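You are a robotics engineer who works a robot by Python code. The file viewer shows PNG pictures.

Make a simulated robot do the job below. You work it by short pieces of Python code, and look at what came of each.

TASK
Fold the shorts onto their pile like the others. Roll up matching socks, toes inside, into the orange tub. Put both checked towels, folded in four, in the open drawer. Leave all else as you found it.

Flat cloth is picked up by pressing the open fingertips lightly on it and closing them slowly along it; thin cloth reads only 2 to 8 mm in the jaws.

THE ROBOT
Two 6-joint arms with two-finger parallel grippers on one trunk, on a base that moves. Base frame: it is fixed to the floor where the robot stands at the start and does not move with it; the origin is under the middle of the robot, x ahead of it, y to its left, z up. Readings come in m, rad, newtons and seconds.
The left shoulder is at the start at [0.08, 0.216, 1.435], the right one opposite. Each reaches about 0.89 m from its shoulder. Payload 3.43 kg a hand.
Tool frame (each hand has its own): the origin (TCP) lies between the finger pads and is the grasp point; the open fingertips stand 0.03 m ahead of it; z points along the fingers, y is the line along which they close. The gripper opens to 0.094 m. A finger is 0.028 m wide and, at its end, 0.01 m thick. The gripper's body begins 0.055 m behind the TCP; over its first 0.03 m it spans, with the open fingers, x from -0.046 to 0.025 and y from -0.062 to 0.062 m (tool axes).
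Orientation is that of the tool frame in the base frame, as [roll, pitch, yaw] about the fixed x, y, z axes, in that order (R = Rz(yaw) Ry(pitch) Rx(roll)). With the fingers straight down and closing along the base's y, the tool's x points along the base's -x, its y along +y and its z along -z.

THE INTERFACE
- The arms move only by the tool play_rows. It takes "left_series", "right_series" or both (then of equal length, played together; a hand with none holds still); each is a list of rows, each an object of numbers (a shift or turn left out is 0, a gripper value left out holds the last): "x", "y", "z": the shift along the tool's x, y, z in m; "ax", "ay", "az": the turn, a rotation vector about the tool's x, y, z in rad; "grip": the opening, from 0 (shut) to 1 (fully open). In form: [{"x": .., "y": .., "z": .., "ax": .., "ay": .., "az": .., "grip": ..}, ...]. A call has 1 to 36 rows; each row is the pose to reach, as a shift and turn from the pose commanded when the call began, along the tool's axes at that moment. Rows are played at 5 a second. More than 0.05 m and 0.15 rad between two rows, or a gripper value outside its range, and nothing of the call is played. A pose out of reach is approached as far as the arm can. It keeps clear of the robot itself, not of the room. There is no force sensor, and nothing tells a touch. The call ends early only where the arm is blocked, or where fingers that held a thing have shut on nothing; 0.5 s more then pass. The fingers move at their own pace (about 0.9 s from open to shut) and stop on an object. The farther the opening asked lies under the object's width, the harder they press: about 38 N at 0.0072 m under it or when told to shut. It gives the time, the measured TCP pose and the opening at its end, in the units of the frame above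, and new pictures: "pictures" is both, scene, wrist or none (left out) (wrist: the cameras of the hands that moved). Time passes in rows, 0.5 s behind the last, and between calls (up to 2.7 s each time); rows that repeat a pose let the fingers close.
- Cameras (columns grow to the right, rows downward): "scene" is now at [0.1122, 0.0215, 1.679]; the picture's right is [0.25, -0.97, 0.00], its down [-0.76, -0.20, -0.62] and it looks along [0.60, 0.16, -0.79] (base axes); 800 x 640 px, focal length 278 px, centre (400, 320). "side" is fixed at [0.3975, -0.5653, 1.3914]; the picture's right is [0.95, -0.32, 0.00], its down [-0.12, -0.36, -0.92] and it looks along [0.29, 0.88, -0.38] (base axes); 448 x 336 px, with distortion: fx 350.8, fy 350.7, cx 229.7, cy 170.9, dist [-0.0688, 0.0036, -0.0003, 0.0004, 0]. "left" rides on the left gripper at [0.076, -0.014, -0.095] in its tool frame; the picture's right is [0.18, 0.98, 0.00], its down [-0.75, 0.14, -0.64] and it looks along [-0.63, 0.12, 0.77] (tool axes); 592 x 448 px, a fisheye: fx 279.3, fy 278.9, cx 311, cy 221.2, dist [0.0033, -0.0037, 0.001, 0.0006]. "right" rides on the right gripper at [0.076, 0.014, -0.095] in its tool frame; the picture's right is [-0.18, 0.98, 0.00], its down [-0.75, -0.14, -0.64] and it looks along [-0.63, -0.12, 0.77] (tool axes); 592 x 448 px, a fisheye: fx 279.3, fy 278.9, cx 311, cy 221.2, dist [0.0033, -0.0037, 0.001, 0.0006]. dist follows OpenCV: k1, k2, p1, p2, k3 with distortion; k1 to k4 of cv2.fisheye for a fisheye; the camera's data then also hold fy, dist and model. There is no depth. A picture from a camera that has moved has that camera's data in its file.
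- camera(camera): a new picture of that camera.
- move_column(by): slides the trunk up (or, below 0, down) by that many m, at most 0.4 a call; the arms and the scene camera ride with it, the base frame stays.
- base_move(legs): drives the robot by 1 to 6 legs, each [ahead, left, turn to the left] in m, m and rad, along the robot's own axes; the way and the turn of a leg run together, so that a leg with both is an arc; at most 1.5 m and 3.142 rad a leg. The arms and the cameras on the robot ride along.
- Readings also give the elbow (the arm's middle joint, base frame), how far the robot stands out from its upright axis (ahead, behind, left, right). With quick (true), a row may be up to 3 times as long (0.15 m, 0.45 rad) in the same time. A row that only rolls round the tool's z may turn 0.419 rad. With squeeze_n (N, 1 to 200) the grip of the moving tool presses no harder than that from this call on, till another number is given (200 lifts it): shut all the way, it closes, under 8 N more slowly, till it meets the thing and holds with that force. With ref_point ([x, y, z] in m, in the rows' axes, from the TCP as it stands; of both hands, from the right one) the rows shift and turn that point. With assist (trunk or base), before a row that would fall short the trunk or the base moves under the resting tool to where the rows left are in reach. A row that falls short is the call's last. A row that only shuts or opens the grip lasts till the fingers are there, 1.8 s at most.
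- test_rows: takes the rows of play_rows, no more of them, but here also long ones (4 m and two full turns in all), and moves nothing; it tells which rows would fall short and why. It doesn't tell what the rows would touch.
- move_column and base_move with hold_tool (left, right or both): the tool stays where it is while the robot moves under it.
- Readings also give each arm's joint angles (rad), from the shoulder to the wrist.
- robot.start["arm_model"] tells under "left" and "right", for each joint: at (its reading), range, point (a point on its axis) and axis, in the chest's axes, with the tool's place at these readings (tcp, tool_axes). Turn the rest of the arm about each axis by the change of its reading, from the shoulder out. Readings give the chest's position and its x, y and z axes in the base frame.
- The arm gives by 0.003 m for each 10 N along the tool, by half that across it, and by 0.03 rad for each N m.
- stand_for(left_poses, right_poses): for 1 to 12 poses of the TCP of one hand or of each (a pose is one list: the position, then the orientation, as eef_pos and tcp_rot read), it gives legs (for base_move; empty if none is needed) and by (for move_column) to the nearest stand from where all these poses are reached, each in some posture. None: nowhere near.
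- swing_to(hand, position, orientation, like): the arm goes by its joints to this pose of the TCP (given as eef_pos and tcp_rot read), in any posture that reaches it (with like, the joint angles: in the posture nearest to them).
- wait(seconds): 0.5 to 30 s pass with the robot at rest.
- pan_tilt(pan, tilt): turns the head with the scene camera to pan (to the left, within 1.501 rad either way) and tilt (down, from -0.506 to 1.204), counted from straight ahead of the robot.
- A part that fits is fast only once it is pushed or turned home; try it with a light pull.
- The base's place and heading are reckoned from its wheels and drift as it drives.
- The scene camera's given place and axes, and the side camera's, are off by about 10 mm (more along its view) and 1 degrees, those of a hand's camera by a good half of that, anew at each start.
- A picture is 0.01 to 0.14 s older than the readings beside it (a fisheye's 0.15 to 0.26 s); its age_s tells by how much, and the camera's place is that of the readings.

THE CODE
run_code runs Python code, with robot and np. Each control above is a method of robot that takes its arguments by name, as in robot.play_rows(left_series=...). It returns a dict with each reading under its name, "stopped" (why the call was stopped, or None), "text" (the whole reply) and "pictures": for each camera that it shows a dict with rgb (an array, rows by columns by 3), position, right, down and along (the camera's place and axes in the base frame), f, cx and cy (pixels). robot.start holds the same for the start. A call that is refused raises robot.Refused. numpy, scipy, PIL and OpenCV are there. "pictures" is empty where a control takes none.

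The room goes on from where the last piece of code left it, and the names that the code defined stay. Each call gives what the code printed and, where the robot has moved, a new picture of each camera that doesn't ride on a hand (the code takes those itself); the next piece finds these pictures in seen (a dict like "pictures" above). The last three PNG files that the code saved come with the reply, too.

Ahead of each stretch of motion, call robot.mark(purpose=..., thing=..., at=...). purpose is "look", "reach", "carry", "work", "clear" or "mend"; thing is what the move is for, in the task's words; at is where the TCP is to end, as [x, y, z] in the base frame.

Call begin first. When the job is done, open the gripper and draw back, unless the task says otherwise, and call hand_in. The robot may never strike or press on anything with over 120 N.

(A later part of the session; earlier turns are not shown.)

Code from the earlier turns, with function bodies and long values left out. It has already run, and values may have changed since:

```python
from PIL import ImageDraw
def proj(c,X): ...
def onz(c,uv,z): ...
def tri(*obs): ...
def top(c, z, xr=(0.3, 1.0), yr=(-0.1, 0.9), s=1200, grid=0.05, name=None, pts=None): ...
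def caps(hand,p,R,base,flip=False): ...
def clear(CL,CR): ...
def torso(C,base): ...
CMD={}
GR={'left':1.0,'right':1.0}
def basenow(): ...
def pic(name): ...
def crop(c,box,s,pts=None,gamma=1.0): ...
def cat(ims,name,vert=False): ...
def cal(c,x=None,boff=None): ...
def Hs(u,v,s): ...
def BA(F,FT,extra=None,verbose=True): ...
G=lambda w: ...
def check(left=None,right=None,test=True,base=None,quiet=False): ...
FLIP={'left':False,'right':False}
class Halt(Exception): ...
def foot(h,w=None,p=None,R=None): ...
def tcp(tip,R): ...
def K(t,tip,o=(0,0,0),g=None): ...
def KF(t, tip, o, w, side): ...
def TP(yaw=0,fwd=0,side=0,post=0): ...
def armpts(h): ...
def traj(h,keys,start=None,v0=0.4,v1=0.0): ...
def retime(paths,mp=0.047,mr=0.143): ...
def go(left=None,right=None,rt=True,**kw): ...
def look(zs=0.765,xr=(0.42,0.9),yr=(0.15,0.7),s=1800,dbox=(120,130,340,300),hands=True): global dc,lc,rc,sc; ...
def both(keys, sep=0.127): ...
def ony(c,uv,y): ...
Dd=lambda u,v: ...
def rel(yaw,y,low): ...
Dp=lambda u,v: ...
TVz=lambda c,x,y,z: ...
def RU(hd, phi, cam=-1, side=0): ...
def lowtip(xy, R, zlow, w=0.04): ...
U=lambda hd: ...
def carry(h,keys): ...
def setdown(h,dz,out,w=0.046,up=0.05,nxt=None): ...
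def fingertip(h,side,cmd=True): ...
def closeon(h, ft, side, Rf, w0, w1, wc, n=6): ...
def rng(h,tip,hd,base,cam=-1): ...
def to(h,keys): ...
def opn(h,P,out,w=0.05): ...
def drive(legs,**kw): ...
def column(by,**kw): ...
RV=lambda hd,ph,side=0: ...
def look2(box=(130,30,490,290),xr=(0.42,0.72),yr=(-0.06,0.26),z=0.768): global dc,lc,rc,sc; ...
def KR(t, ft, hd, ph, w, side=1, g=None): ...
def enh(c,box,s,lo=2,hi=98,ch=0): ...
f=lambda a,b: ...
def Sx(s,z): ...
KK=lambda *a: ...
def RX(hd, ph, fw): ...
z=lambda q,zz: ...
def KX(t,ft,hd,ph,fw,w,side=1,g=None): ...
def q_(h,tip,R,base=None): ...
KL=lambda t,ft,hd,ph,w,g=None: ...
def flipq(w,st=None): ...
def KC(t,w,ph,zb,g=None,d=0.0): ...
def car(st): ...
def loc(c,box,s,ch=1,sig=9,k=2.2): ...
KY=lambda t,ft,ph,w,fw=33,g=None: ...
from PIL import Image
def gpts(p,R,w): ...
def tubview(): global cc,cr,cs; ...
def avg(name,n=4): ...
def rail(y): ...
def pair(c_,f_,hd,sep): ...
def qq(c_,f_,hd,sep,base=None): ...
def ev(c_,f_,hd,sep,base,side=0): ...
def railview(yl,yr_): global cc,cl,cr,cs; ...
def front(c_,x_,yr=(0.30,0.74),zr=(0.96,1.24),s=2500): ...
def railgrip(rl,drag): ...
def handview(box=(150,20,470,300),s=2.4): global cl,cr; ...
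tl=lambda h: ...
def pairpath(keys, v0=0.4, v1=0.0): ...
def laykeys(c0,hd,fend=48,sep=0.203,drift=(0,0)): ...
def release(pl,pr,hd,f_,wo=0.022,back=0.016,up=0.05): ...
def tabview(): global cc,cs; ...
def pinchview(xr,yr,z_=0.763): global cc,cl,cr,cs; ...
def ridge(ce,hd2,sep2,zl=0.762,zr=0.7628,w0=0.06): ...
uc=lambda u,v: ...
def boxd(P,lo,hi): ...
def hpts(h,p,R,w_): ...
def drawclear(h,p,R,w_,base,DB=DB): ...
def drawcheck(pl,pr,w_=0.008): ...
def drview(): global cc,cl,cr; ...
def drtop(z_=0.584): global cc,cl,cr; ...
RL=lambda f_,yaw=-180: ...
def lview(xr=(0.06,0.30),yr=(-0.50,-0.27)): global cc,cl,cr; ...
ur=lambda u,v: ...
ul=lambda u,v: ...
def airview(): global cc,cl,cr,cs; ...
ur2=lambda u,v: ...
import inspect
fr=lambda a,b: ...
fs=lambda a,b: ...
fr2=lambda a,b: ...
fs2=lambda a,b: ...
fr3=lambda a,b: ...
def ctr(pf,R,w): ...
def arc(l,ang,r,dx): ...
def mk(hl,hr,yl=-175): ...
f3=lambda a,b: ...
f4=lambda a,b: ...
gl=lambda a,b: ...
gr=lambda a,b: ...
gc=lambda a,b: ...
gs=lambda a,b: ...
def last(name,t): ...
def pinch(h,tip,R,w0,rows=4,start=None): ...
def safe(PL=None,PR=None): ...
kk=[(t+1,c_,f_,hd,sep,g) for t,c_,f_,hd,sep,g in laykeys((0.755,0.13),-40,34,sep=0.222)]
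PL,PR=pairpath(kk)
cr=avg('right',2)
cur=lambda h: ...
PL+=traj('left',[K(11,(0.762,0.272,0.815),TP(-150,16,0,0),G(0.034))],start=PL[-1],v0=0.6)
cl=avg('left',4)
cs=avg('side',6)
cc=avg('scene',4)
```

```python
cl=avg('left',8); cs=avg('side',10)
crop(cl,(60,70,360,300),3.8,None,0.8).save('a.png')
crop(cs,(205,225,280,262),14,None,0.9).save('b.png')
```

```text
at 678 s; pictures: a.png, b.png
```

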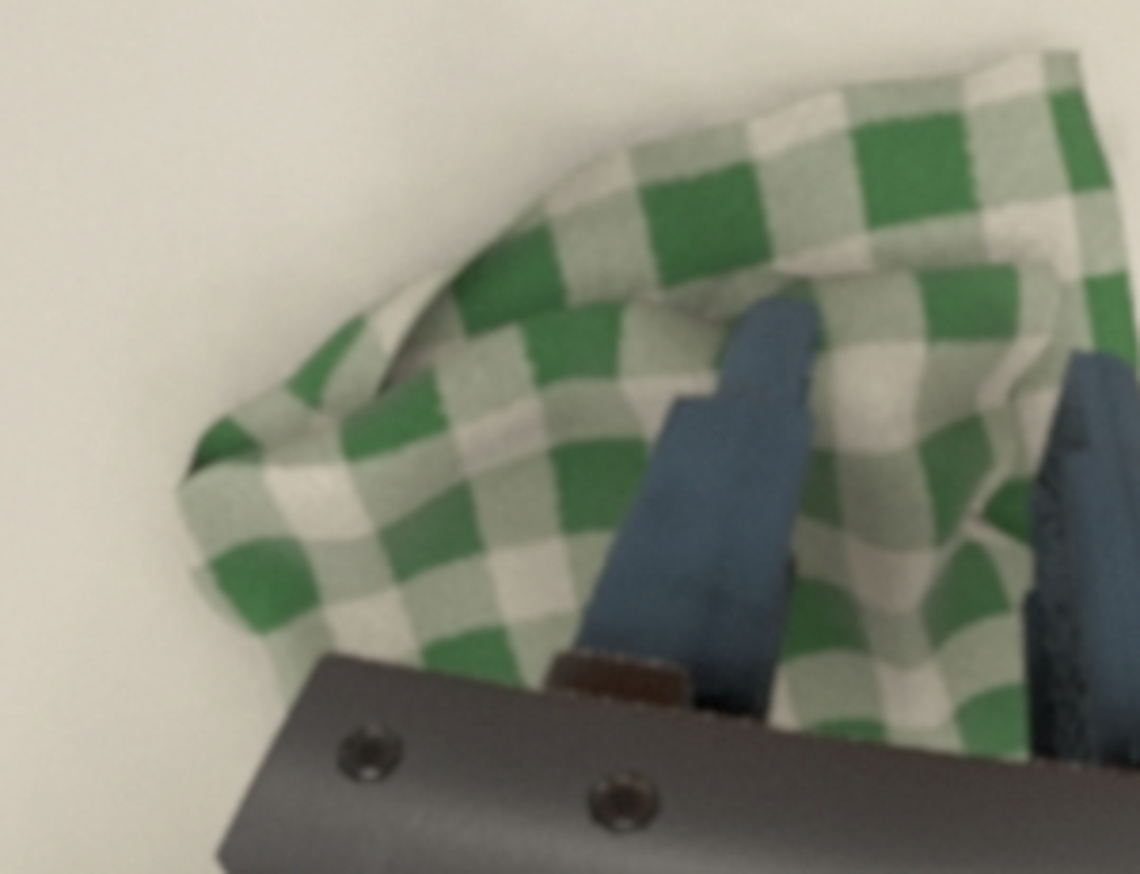

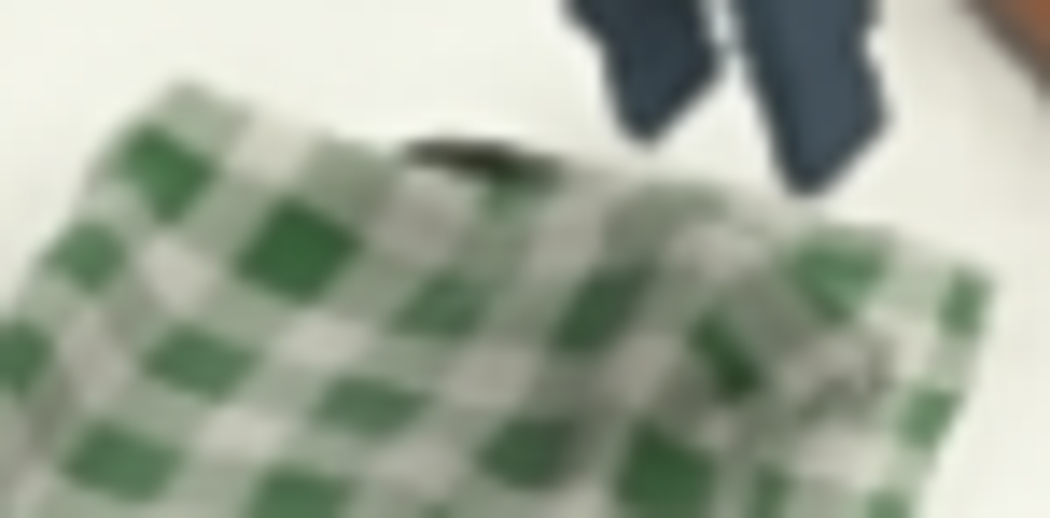

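```python
Cl,Cs=cal(cl),cal(cs)
gl=lambda a,b:(60+a/3.8-.5,70+b/3.8-.5); gs=lambda a,b:(205+a/14-.5,225+b/14-.5)
for nm,a,b in [('W9 r1.5',(880,398),(655,378)),('G10r1',(968,302),(725,357)),('G10r2',(958,475),(665,470)),('G9r2',(815,490),(530,452)),('G8r1',(575,343),(440,308)),('G8r2',(600,485),(365,405)),('G7r1',(393,418),(297,250)),('C',(1078,52),(992,272)),('G1r1 bottom',(912,170),(835,272)),('D',(1050,272),(885,350)),('W9 r1',(868,310),(680,295))]:
    print(nm,tri((Cl,gl(*a)),(Cs,gs(*b))))
```

```text
W9 r1.5 (array([0.7467, 0.2634, 0.7584]), [0.0027, 0.0027])
G10r1 (array([0.7683, 0.2639, 0.7592]), [0.0073, 0.0073])
G10r2 (array([0.7407, 0.2384, 0.753 ]), [0.0041, 0.0041])
G9r2 (array([0.7183, 0.2596, 0.7474]), [0.0043, 0.0043])
G8r1 (array([0.717 , 0.3194, 0.7456]), [0.0026, 0.0026])
G8r2 (array([0.6912, 0.2971, 0.7401]), [0.0022, 0.0022])
G7r1 (array([0.6872, 0.3421, 0.7542]), [0.0007, 0.0007])
C (array([0.8279, 0.2761, 0.7602]), [0.0018, 0.0018])
G1r1 bottom (array([0.7916, 0.2852, 0.7625]), [0.0035, 0.0035])
D (array([0.7913, 0.2528, 0.7631]), [0.0016, 0.0016])
W9 r1 (array([0.7596, 0.2788, 0.7671]), [0.0037, 0.0037])
at 678 s; pictures: none, as the robot has not moved
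```

```python
F={'G10r1':(968,302),'G10r2':(958,475),'G10r3':(965,595),'G9r1':(775,310),'G9r2':(815,490),'G8r1':(575,343),'G8r2':(600,485),'G7r1':(393,418),'G7r2':(430,530),'D':(1050,272),'W9':(880,398),'bG1':(912,170),'bG2':(705,220),'bG3':(505,280),'G6r2':(262,585)}
im=crop(cs,(205,225,280,262),14,None,0.9); d=ImageDraw.Draw(im)
for k,v in F.items():
    X=onz(Cl,gl(*v),0.763)[0]; X2=onz(Cl,gl(*v),0.778)[0]; u=proj(Cs,[X,X2]); a_=[((q[0]+.5-205)*14,(q[1]+.5-225)*14) for q in u]
    d.line(a_,fill=(255,0,0)); d.text(a_[0],k,fill=(255,0,255)); print(k,X.round(3))
im.save('a.png')
```

```text
G10r1 [0.775 0.262 0.763]
G10r2 [0.747 0.241 0.763]
G10r3 [0.726 0.222 0.763]
G9r1 [0.752 0.291 0.763]
G9r2 [0.727 0.262 0.763]
G8r1 [0.725 0.318 0.763]
G8r2 [0.703 0.298 0.763]
G7r1 [0.691 0.341 0.763]
G7r2 [0.674 0.323 0.763]
D [0.79  0.253 0.763]
W9 [0.75  0.264 0.763]
bG1 [0.788 0.287 0.763]
bG2 [0.758 0.311 0.763]
bG3 [0.727 0.336 0.763]
G6r2 [0.639 0.351 0.763]
at 678 s; pictures: a.png
```

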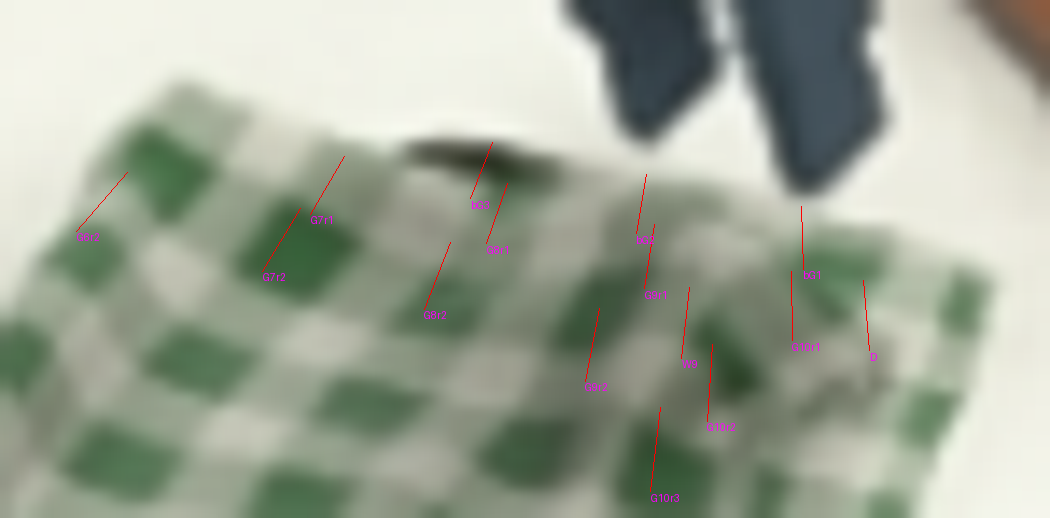

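```python
Rd=TP(-180,13,0,40); cD=np.array([0.7475,0.2615,0.7695])
PL=traj('left',[K(4,cD+[0.002,0.002,0.03],Rd,G(0.042))],v1=0.8); PL+=pinch('left',cD,Rd,0.042,rows=3,start=PL[-1])
PL+=traj('left',[K(7,cD+[-0.004,0.022,0.075],TP(-180,15,0,44),0.0)],start=PL[-1],v0=0.3)
PR=traj('right',[K(5,tl('right'),TP(90,24,16,-40),0.0)])
if safe(PL,PR)>0.012 and check(PL,PR):
    robot.mark(purpose='mend',thing='green checked towel',at=[float(v) for v in PL[-1][0]])
    go(PL,PR,squeeze_n=200)
    cl=avg('left',4); cs=avg('side',6); cc=avg('scene',4)
    crop(cl,(60,0,520,320),2.4,None,0.7).save('a.png')
    crop(cs,(175,205,295,320),8,None,0.8).save('b.png')
```

```text
clear [0.03  0.039 0.052 0.065 0.07  0.072 0.074 0.074 0.074 0.074 0.074 0.074
 0.074 0.074 0.074 0.07  0.067 0.064 0.064 0.063 0.063 0.063] 0.063
rows 22 {'left': (0.0157, 0.071), 'right': (0.0025, 0.091)} arms/torso/joint margin/short [0.03  0.012 0.449 0.   ]
every row is in reach
rows 22 {'left': (0.0157, 0.071), 'right': (0.0025, 0.091)} arms/torso/joint margin/short [0.03  0.012 0.449 0.   ]
every row is in reach
t 685.4 stopped None base [0.1033, 0.2162, 0.041] chest z 1.3605
  left [0.7383 0.2779 0.8732] err mm [ 0.4 -0.2 -0.3] rot err [-0.002  0.001 -0.004] w 0.0022 q [-0.398, 0.621, 0.0, 1.016, -0.234, -1.524, -2.025]
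  right [0.4973 0.191  0.7986] err mm [-0.6 -0.   0.8] rot err [-0.003  0.     0.001] w 0.0022 q [-0.728, -0.188, 0.0, 1.815, -0.403, -1.328, -0.003]
wall 25.9
at 685 s; pictures: scene, side, a.png, b.png
```

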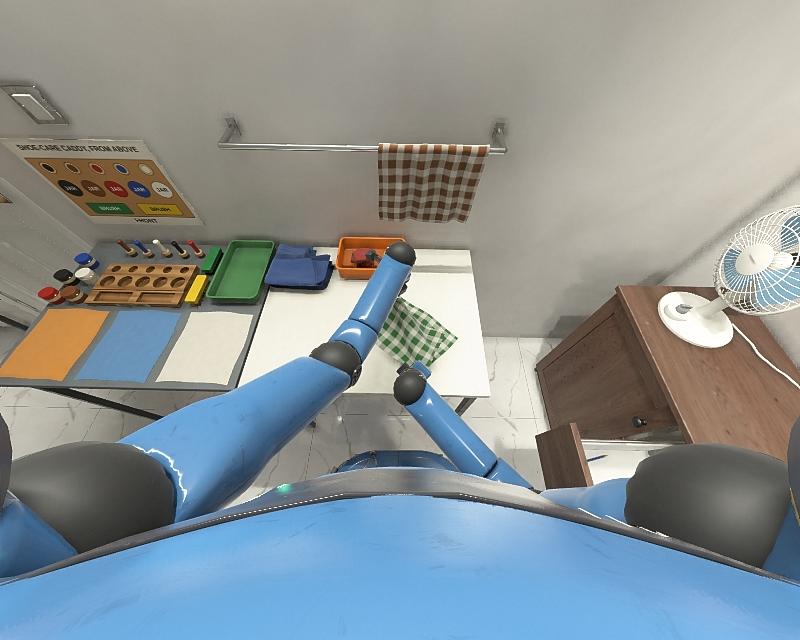

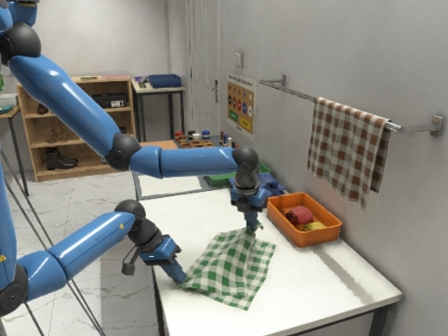

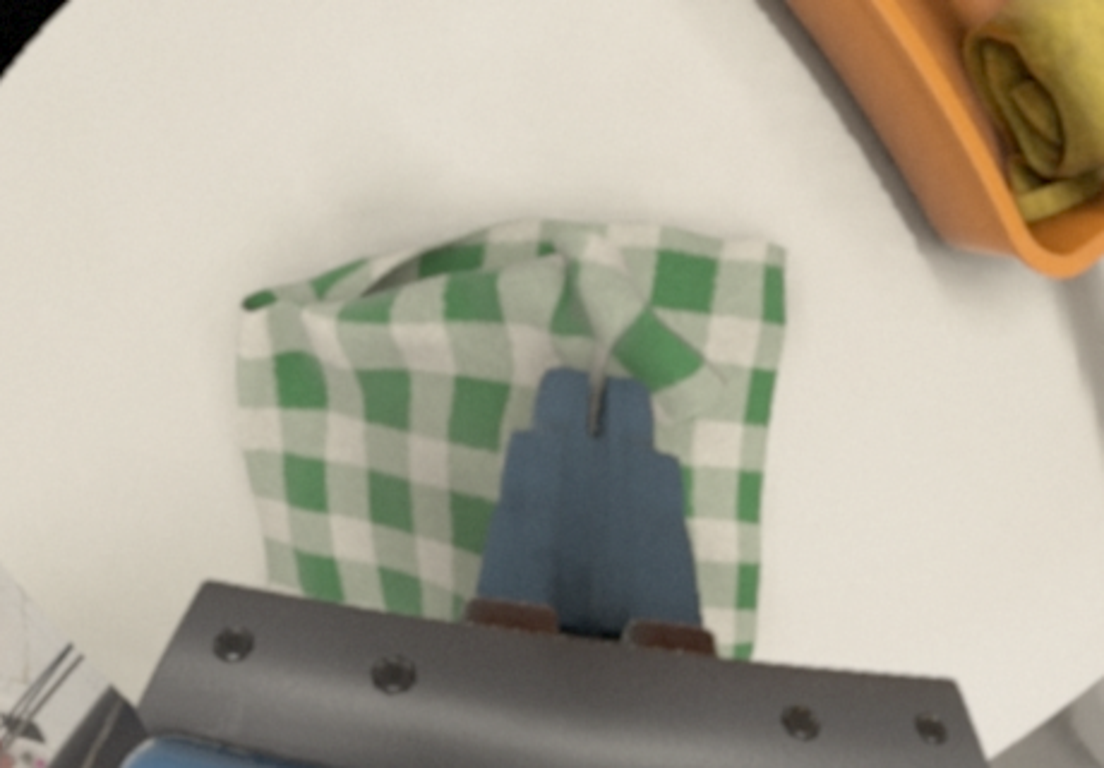

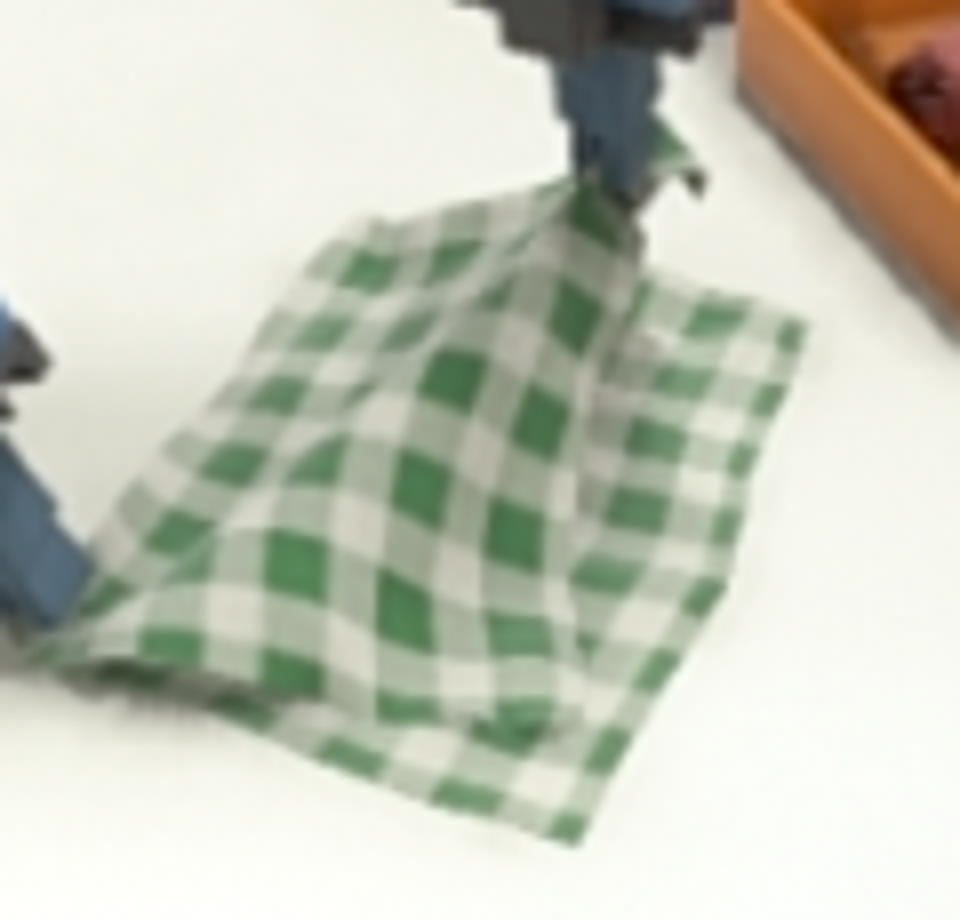

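```python
b=basenow()
for cz in (1.36,1.32):
  for f_,hd in ((15,50),(25,50),(25,40),(30,45)):
    R=TP(-180,f_,0,hd); C,q,sh,mar=caps('left',tcp([0.794,0.276,0.765],R),R,(b[0],b[1],b[2],cz),FLIP['left']); print(cz,f_,hd,round(sh,3),round(mar,2),q.round(2))
for cz in (1.32,1.36,1.45):
  for c_,f_,hd in [((0.72,0.16,1.2),55,-38),((0.72,0.16,1.2),70,-30),((0.60,0.25,1.0),40,-38),((0.57,0.28,0.97),35,-38),((0.60,0.25,0.97),25,-38),((0.72,0.16,0.79),15,-38),((0.78,0.22,1.2),60,0),((0.58,0.22,0.97),35,0)]:
    P_=pair(c_,f_,hd,0.25); bb=(b[0],b[1],b[2],cz); C={h:caps(h,tcp(*P_[h]),P_[h][1],bb,FLIP[h]) for h in P_}
    print(cz,c_,f_,hd,round(clear(C['left'][0],C['right'][0]),3),[(round(float(torso(C[h][0],bb)),3),round(float(C[h][2]),3),round(float(C[h][3]),2)) for h in C])
```

```text
1.36 15 50 0.037 0.18 [-0.38  0.93  0.    0.22 -0.28 -1.07 -1.8 ]
1.36 25 50 0.034 0.18 [-0.44  0.9   0.    0.22 -0.49 -1.04 -1.63]
1.36 25 40 0.02 0.18 [-0.43  0.89  0.    0.22 -0.48 -0.95 -1.8 ]
1.36 30 45 0.026 0.18 [-0.47  0.88  0.    0.22 -0.59 -0.99 -1.62]
1.32 15 50 0.017 0.18 [-0.38  0.98  0.    0.22 -0.27 -1.12 -1.82]
1.32 25 50 0.013 0.18 [-0.44  0.95  0.    0.22 -0.47 -1.08 -1.66]
1.32 25 40 0 0.42 [-0.43  0.83  0.    0.46 -0.43 -1.11 -1.89]
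1.32 30 45 0.005 0.18 [-0.47  0.93  0.    0.22 -0.58 -1.03 -1.66]
1.32 (0.72, 0.16, 1.2) 55 -38 0.127 [(0.209, 0.0, 0.31), (0.124, 0.0, -0.06)]
1.32 (0.72, 0.16, 1.2) 70 -30 0.134 [(0.16, 0.0, 0.53), (0.082, 0.0, 0.17)]
1.32 (0.6, 0.25, 1.0) 40 -38 0.108 [(0.107, 0.0, 0.25), (0.013, 0.0, -0.15)]
1.32 (0.57, 0.28, 0.97) 35 -38 0.101 [(0.094, 0.0, 0.19), (0.007, 0.0, -0.19)]
1.32 (0.6, 0.25, 0.97) 25 -38 0.112 [(0.125, 0.0, 0.07), (0.028, 0.0, -0.24)]
1.32 (0.72, 0.16, 0.79) 15 -38 0.12 [(0.194, 0.0, 0.67), (0.069, 0.0, 0.34)]
1.32 (0.78, 0.22, 1.2) 60 0 0.14 [(0.166, 0.0, 0.35), (0.169, 0.0, 0.31)]
1.32 (0.58, 0.22, 0.97) 35 0 0.14 [(0.033, 0.0, 0.19), (0.031, 0.0, 0.14)]
1.36 (0.72, 0.16, 1.2) 55 -38 0.124 [(0.191, 0.0, 0.39), (0.099, 0.0, -0.0)]
1.36 (0.72, 0.16, 1.2) 70 -30 0.131 [(0.14, 0.0, 0.55), (0.06, 0.0, 0.19)]
1.36 (0.6, 0.25, 1.0) 40 -38 0.102 [(0.09, 0.0, 0.36), (0.014, 0.0, -0.06)]
1.36 (0.57, 0.28, 0.97) 35 -38 0.093 [(0.078, 0.0, 0.3), (0.007, 0.0, -0.09)]
1.36 (0.6, 0.25, 0.97) 25 -38 0.107 [(0.11, 0.0, 0.18), (0.023, 0.0, -0.12)]
1.36 (0.72, 0.16, 0.79) 15 -38 0.123 [(0.217, 0.003, 0.3), (0.067, 0.0, 0.46)]
1.36 (0.78, 0.22, 1.2) 60 0 0.14 [(0.144, 0.0, 0.45), (0.146, 0.0, 0.42)]
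1.36 (0.58, 0.22, 0.97) 35 0 0.14 [(0.028, 0.0, 0.26), (0.026, 0.0, 0.22)]
1.45 (0.72, 0.16, 1.2) 55 -38 0.117 [(0.154, 0.0, 0.59), (0.055, 0.0, 0.17)]
1.45 (0.72, 0.16, 1.2) 70 -30 0.126 [(0.102, 0.0, 0.65), (0.032, 0.0, 0.3)]
1.45 (0.6, 0.25, 1.0) 40 -38 0.089 [(0.066, 0.0, 0.61), (0.014, 0.0, 0.16)]
1.45 (0.57, 0.28, 0.97) 35 -38 0.079 [(0.056, 0.0, 0.56), (0.007, 0.0, 0.13)]
1.45 (0.6, 0.25, 0.97) 25 -38 0.1 [(0.087, 0.0, 0.44), (0.023, 0.0, 0.14)]
1.45 (0.72, 0.16, 0.79) 15 -38 0.126 [(0.208, 0.052, 0.18), (0.074, 0.0, 0.75)]
1.45 (0.78, 0.22, 1.2) 60 0 0.14 [(0.102, 0.0, 0.57), (0.101, 0.0, 0.51)]
1.45 (0.58, 0.22, 0.97) 35 0 0.14 [(0.027, 0.0, 0.47), (0.026, 0.0, 0.42)]
at 685 s; pictures: none, as the robot has not moved
```

```python
l0=tl('left'); Rl_=CMD['left'][1]; Rc=TP(-180,20,0,38); Ra=TP(90,0,0,-38)
PL=traj('left',[K(5,(0.722,0.272,0.795),TP(-180,15,0,42),0.0),K(7,(0.722,0.272,0.793),TP(-180,15,0,42),G(0.03)),K(10,(0.735,0.275,0.835),TP(-180,17,0,40),G(0.036)),K(16,(0.79,0.272,0.85),Rc,G(0.04))])
r0=tl('right'); Rr_=CMD['right'][1]
uu=np.array([np.cos(np.radians(-40)),np.sin(np.radians(-40)),0])
PR=traj('right',[K(4,r0,Rr_,0.0),K(6,r0+uu*0.006+[0,0,0.004],Rr_,G(0.022)),K(9,r0-uu*0.008+[0,0,0.035],Rr_,G(0.026)),K(14,(0.58,0.12,0.845),TP(90,10,8,-39),G(0.036)),K(18,(0.636,0.078,0.85),Ra,G(0.04))],v0=0)
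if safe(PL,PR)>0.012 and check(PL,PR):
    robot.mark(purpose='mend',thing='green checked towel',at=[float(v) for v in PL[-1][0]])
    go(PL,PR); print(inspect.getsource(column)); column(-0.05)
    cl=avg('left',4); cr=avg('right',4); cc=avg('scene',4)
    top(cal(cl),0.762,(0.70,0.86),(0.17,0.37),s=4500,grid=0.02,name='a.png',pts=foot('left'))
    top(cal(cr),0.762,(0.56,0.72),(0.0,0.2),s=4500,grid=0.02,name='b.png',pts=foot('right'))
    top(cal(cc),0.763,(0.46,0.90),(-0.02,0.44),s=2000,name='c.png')
```

```text
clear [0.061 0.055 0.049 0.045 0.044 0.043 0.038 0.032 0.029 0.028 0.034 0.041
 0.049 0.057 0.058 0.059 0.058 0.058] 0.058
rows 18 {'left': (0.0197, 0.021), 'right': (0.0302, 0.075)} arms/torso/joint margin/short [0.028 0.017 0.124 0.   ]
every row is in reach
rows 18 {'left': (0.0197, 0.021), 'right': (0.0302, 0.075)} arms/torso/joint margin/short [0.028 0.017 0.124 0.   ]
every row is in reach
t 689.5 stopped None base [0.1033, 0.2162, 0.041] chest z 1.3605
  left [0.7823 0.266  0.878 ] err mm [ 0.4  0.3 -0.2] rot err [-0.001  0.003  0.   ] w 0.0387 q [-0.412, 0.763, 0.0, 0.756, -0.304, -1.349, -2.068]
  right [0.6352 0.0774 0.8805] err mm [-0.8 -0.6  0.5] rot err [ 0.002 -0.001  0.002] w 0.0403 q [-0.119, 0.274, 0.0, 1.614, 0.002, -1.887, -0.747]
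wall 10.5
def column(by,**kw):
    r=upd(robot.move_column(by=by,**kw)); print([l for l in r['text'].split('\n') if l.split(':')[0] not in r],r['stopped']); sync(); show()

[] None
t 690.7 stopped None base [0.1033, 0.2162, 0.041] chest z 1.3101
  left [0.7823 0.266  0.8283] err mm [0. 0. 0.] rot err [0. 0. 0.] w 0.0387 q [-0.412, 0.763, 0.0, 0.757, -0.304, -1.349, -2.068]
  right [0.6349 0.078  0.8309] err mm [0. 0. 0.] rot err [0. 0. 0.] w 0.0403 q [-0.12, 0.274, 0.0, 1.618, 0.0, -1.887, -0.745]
at 691 s; pictures: scene, side, a.png, b.png, c.png
```

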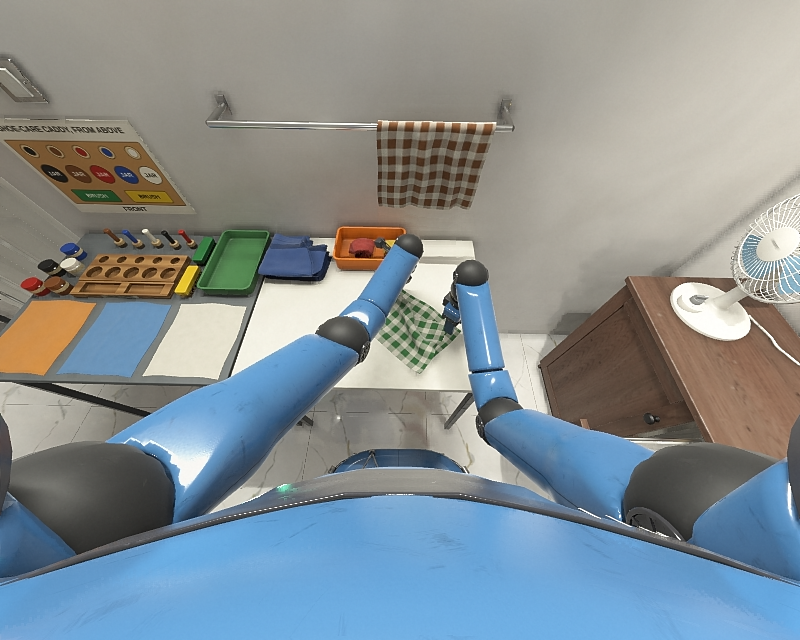

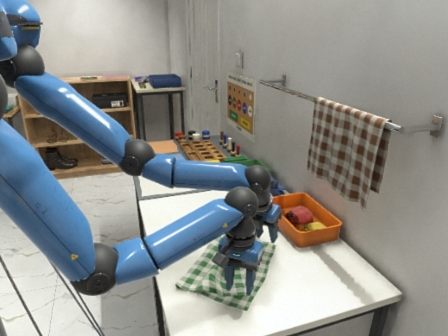

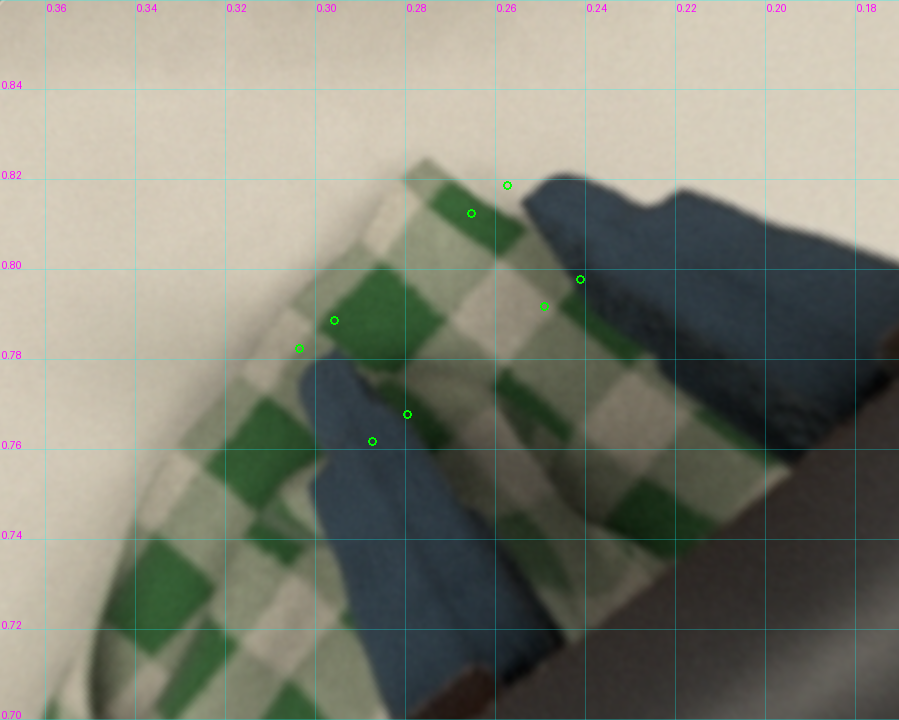

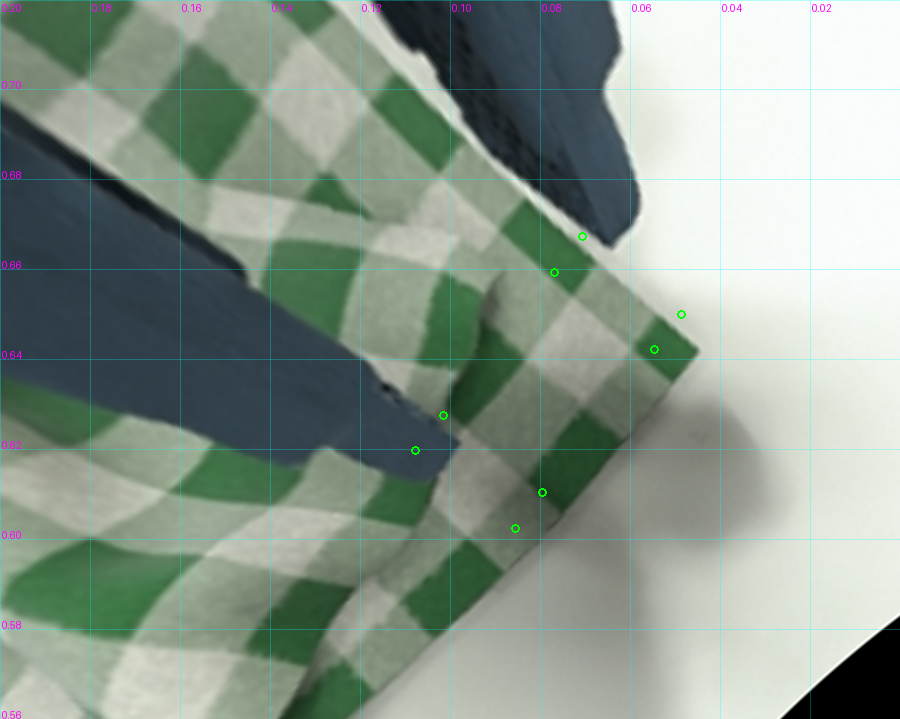

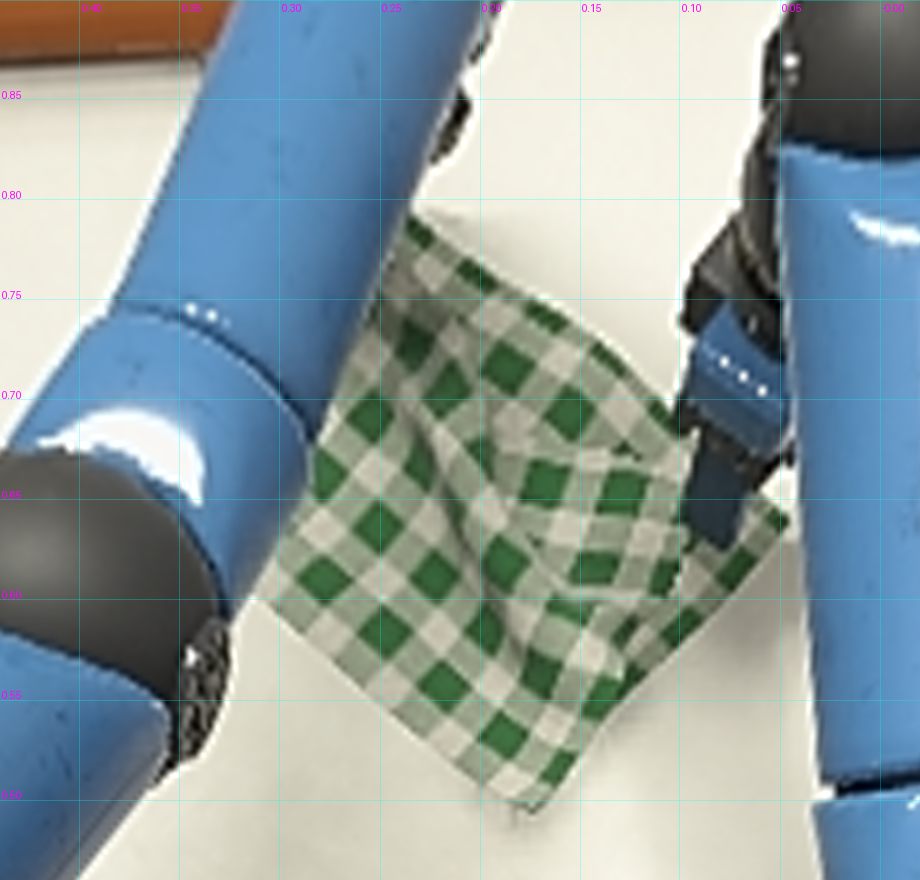

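```python
tabview()
```

```text
at 691 s; pictures: a.png, b.png
```

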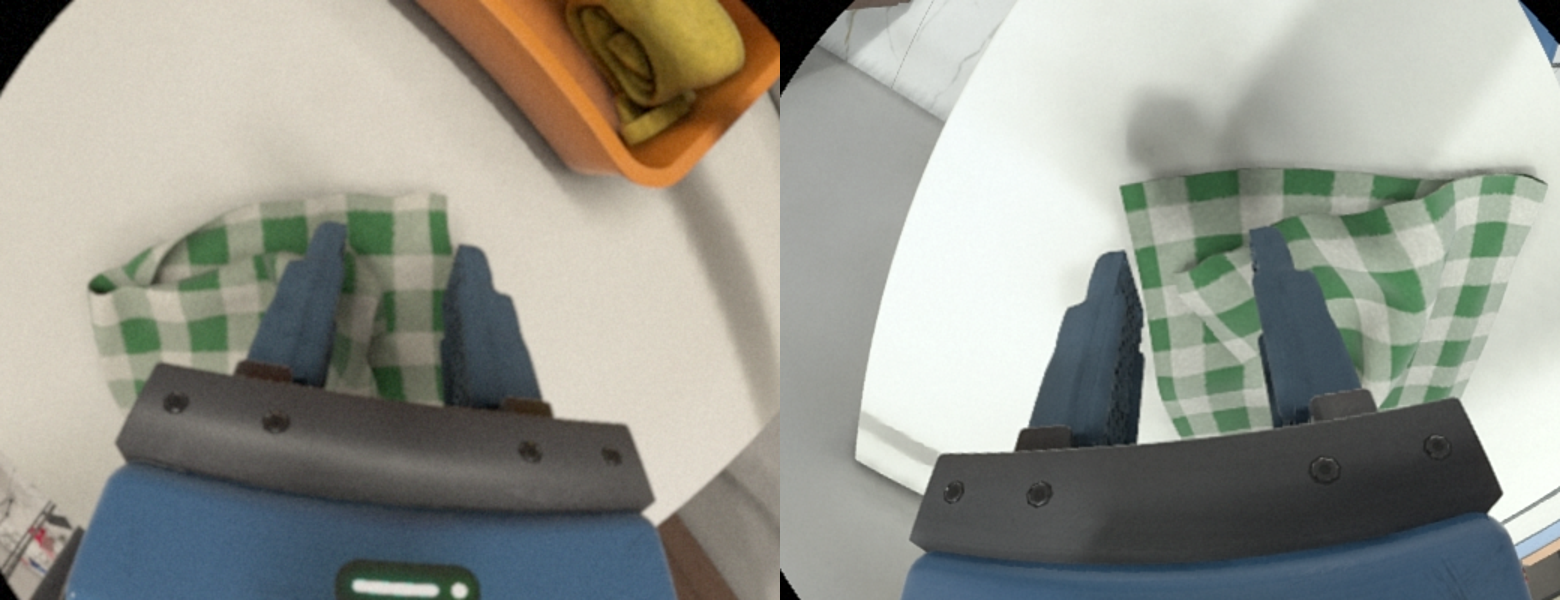

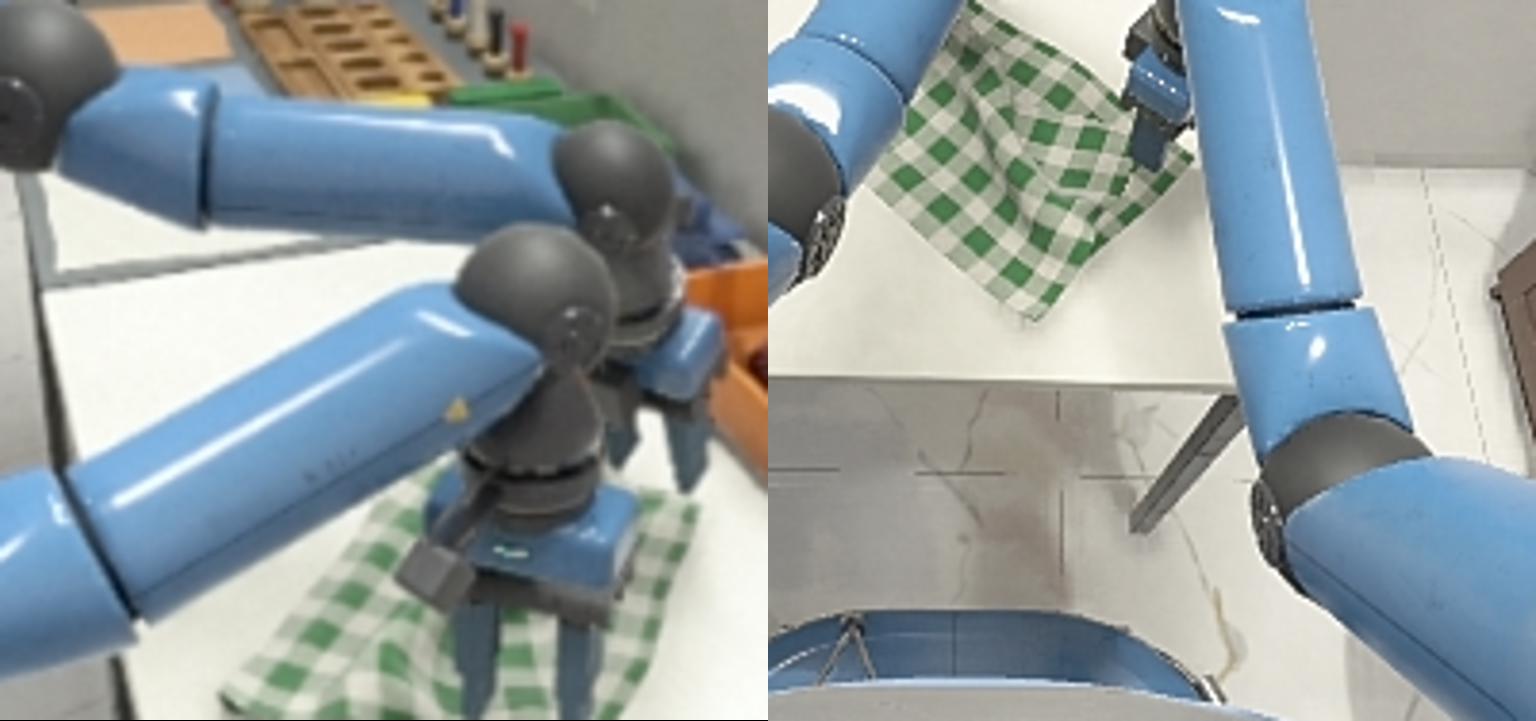

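```python
RL=TP(-180,20,0,38); RR=TP(90,0,0,-38)
tL=np.array([0.797,0.279,0.765]); tR=np.array([0.629,0.071,0.7605])
fl=foot('left',0.034,tcp(tL,RL),RL); fr=foot('right',0.034,tcp(tR,RR),RR)
print(np.round(fl,3),np.round(fr,3))
cl=avg('left',2); cr=avg('right',2)
top(cal(cl),0.762,(0.70,0.88),(0.19,0.37),s=4000,name='t.png',grid=0.02,pts=[np.r_[q[:2],0.762] for q in fl]); i1=Image.open('t.png').copy()
top(cal(cr),0.762,(0.54,0.72),(0.0,0.18),s=4000,name='t.png',grid=0.02,pts=[np.r_[q[:2],0.762] for q in fr]); i2=Image.open('t.png').copy()
cat([i1,i2],'a.png')
```

```text
[[0.776 0.284 0.76 ]
 [0.77  0.292 0.76 ]
 [0.797 0.258 0.76 ]
 [0.803 0.25  0.76 ]
 [0.797 0.3   0.77 ]
 [0.791 0.308 0.77 ]
 [0.818 0.274 0.77 ]
 [0.824 0.266 0.77 ]] [[0.651 0.072 0.76 ]
 [0.659 0.065 0.76 ]
 [0.624 0.092 0.76 ]
 [0.616 0.099 0.76 ]
 [0.634 0.05  0.76 ]
 [0.642 0.043 0.76 ]
 [0.607 0.07  0.76 ]
 [0.599 0.077 0.76 ]]
at 691 s; pictures: t.png, a.png
```

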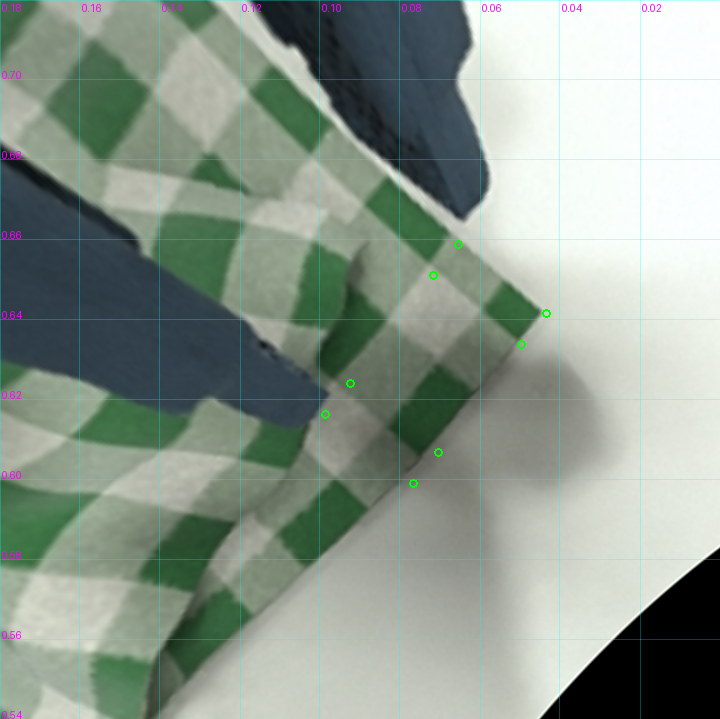

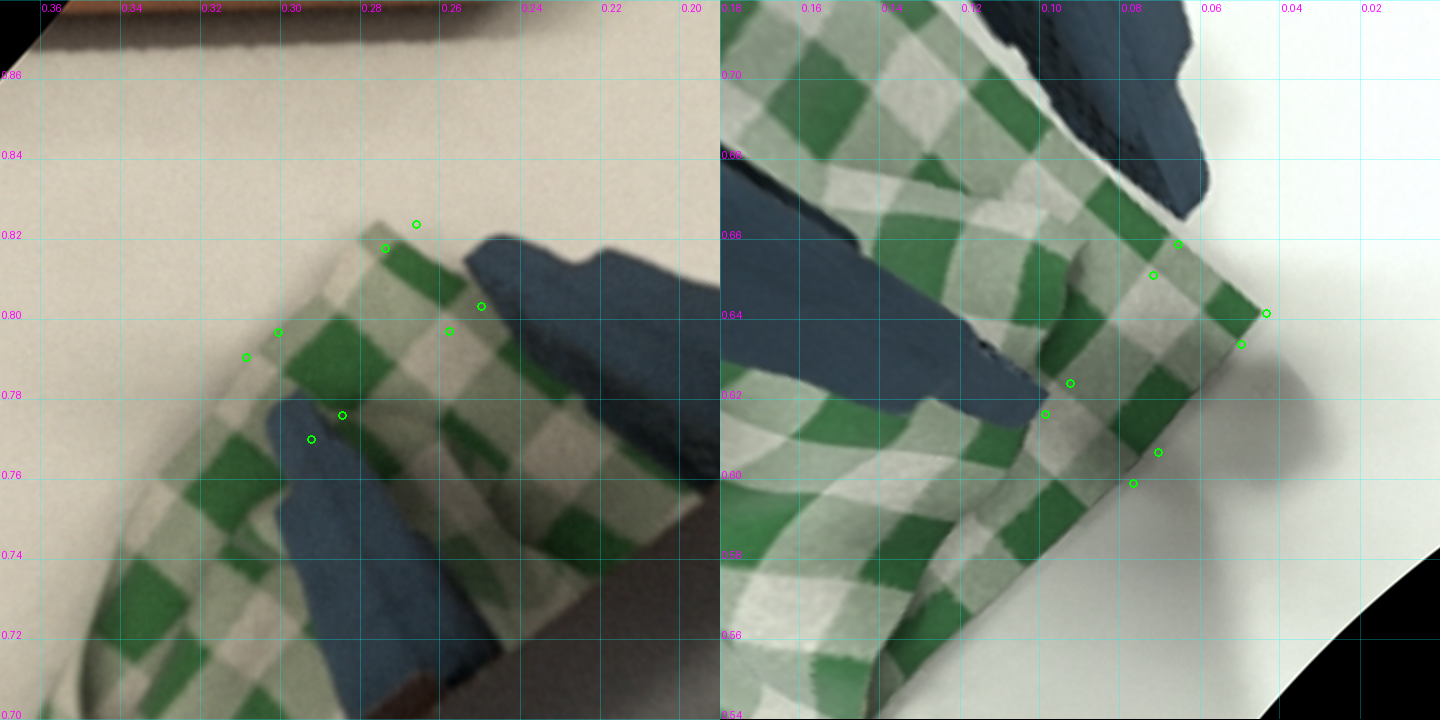

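```python
tL=np.array([0.7995,0.282,0.765]); tR=np.array([0.6285,0.0715,0.7603])
robot.mark(purpose='mend',thing='green checked towel',at=[0.71,0.177,0.79])
PL=pinch('left',tL,RL,0.034,rows=4); PR=pinch('right',tR,RR,0.034,rows=4)
if safe(PL,PR)>0.012:
    go(PL,PR,squeeze_n=200)
    tabview()
```

```text
clear [0.063 0.07  0.076 0.078 0.078 0.078 0.078 0.078 0.078 0.078] 0.078
rows 10 {'left': (0.0127, 0.001), 'right': (0.014, 0.001)} arms/torso/joint margin/short [0.063 0.092 0.145 0.   ]
every row is in reach
t 694.7 stopped None base [0.1033, 0.2161, 0.041] chest z 1.3102
  left [0.7914 0.2752 0.795 ] err mm [-0.  -0.5  1.8] rot err [-0.001 -0.004  0.001] w 0.0 q [-0.391, 0.857, 0.0, 0.466, -0.323, -1.15, -2.023]
  right [0.6286 0.0715 0.7916] err mm [0.1 0.  1.3] rot err [ 0.001  0.001 -0.002] w 0.0025 q [-0.106, 0.241, 0.0, 1.539, 0.002, -1.78, -0.756]
wall 22.8
at 695 s; pictures: scene, side, a.png, b.png
```

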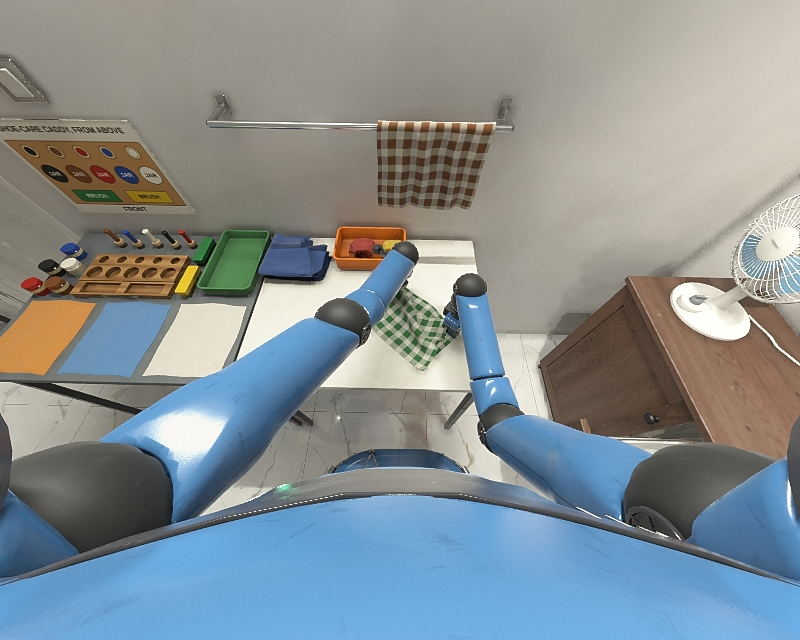

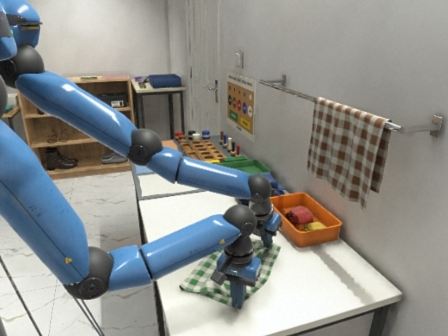

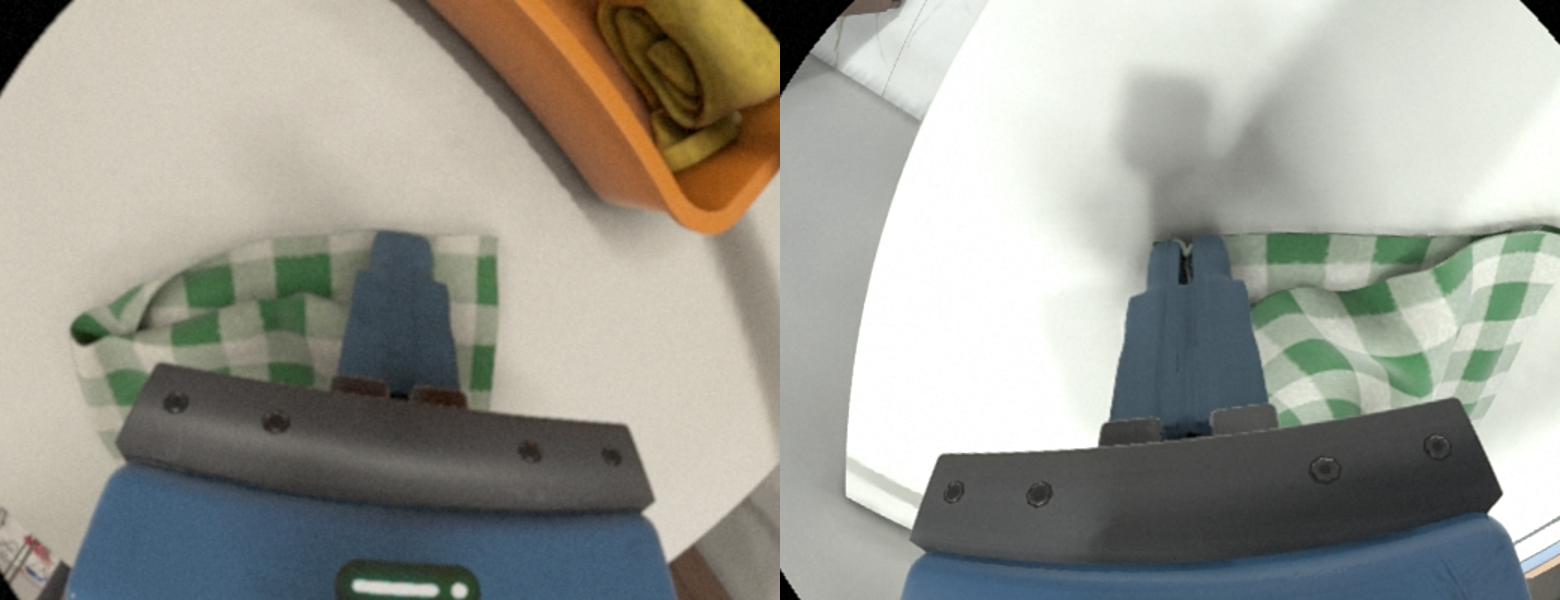

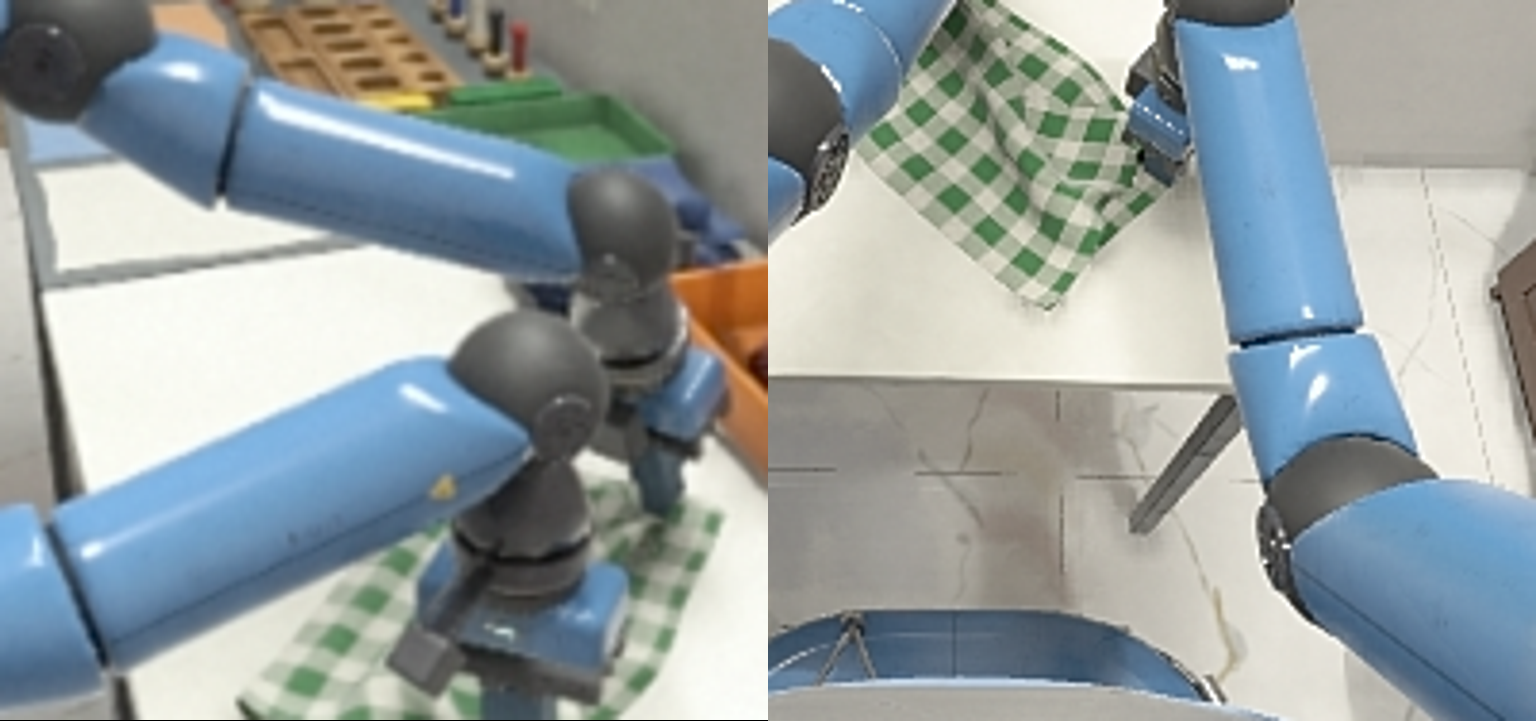

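```python
print(basenow(),FLIP)
cl=avg('left',2)
top(cal(cl),0.762,(0.70,0.88),(0.19,0.37),s=4000,name='a.png',grid=0.02,pts=[np.r_[q[:2],0.762] for q in foot('left')])
```

```text
(0.1037, 0.2169, 0.041, 1.3102) {'left': False, 'right': False}
at 695 s; pictures: a.png
```

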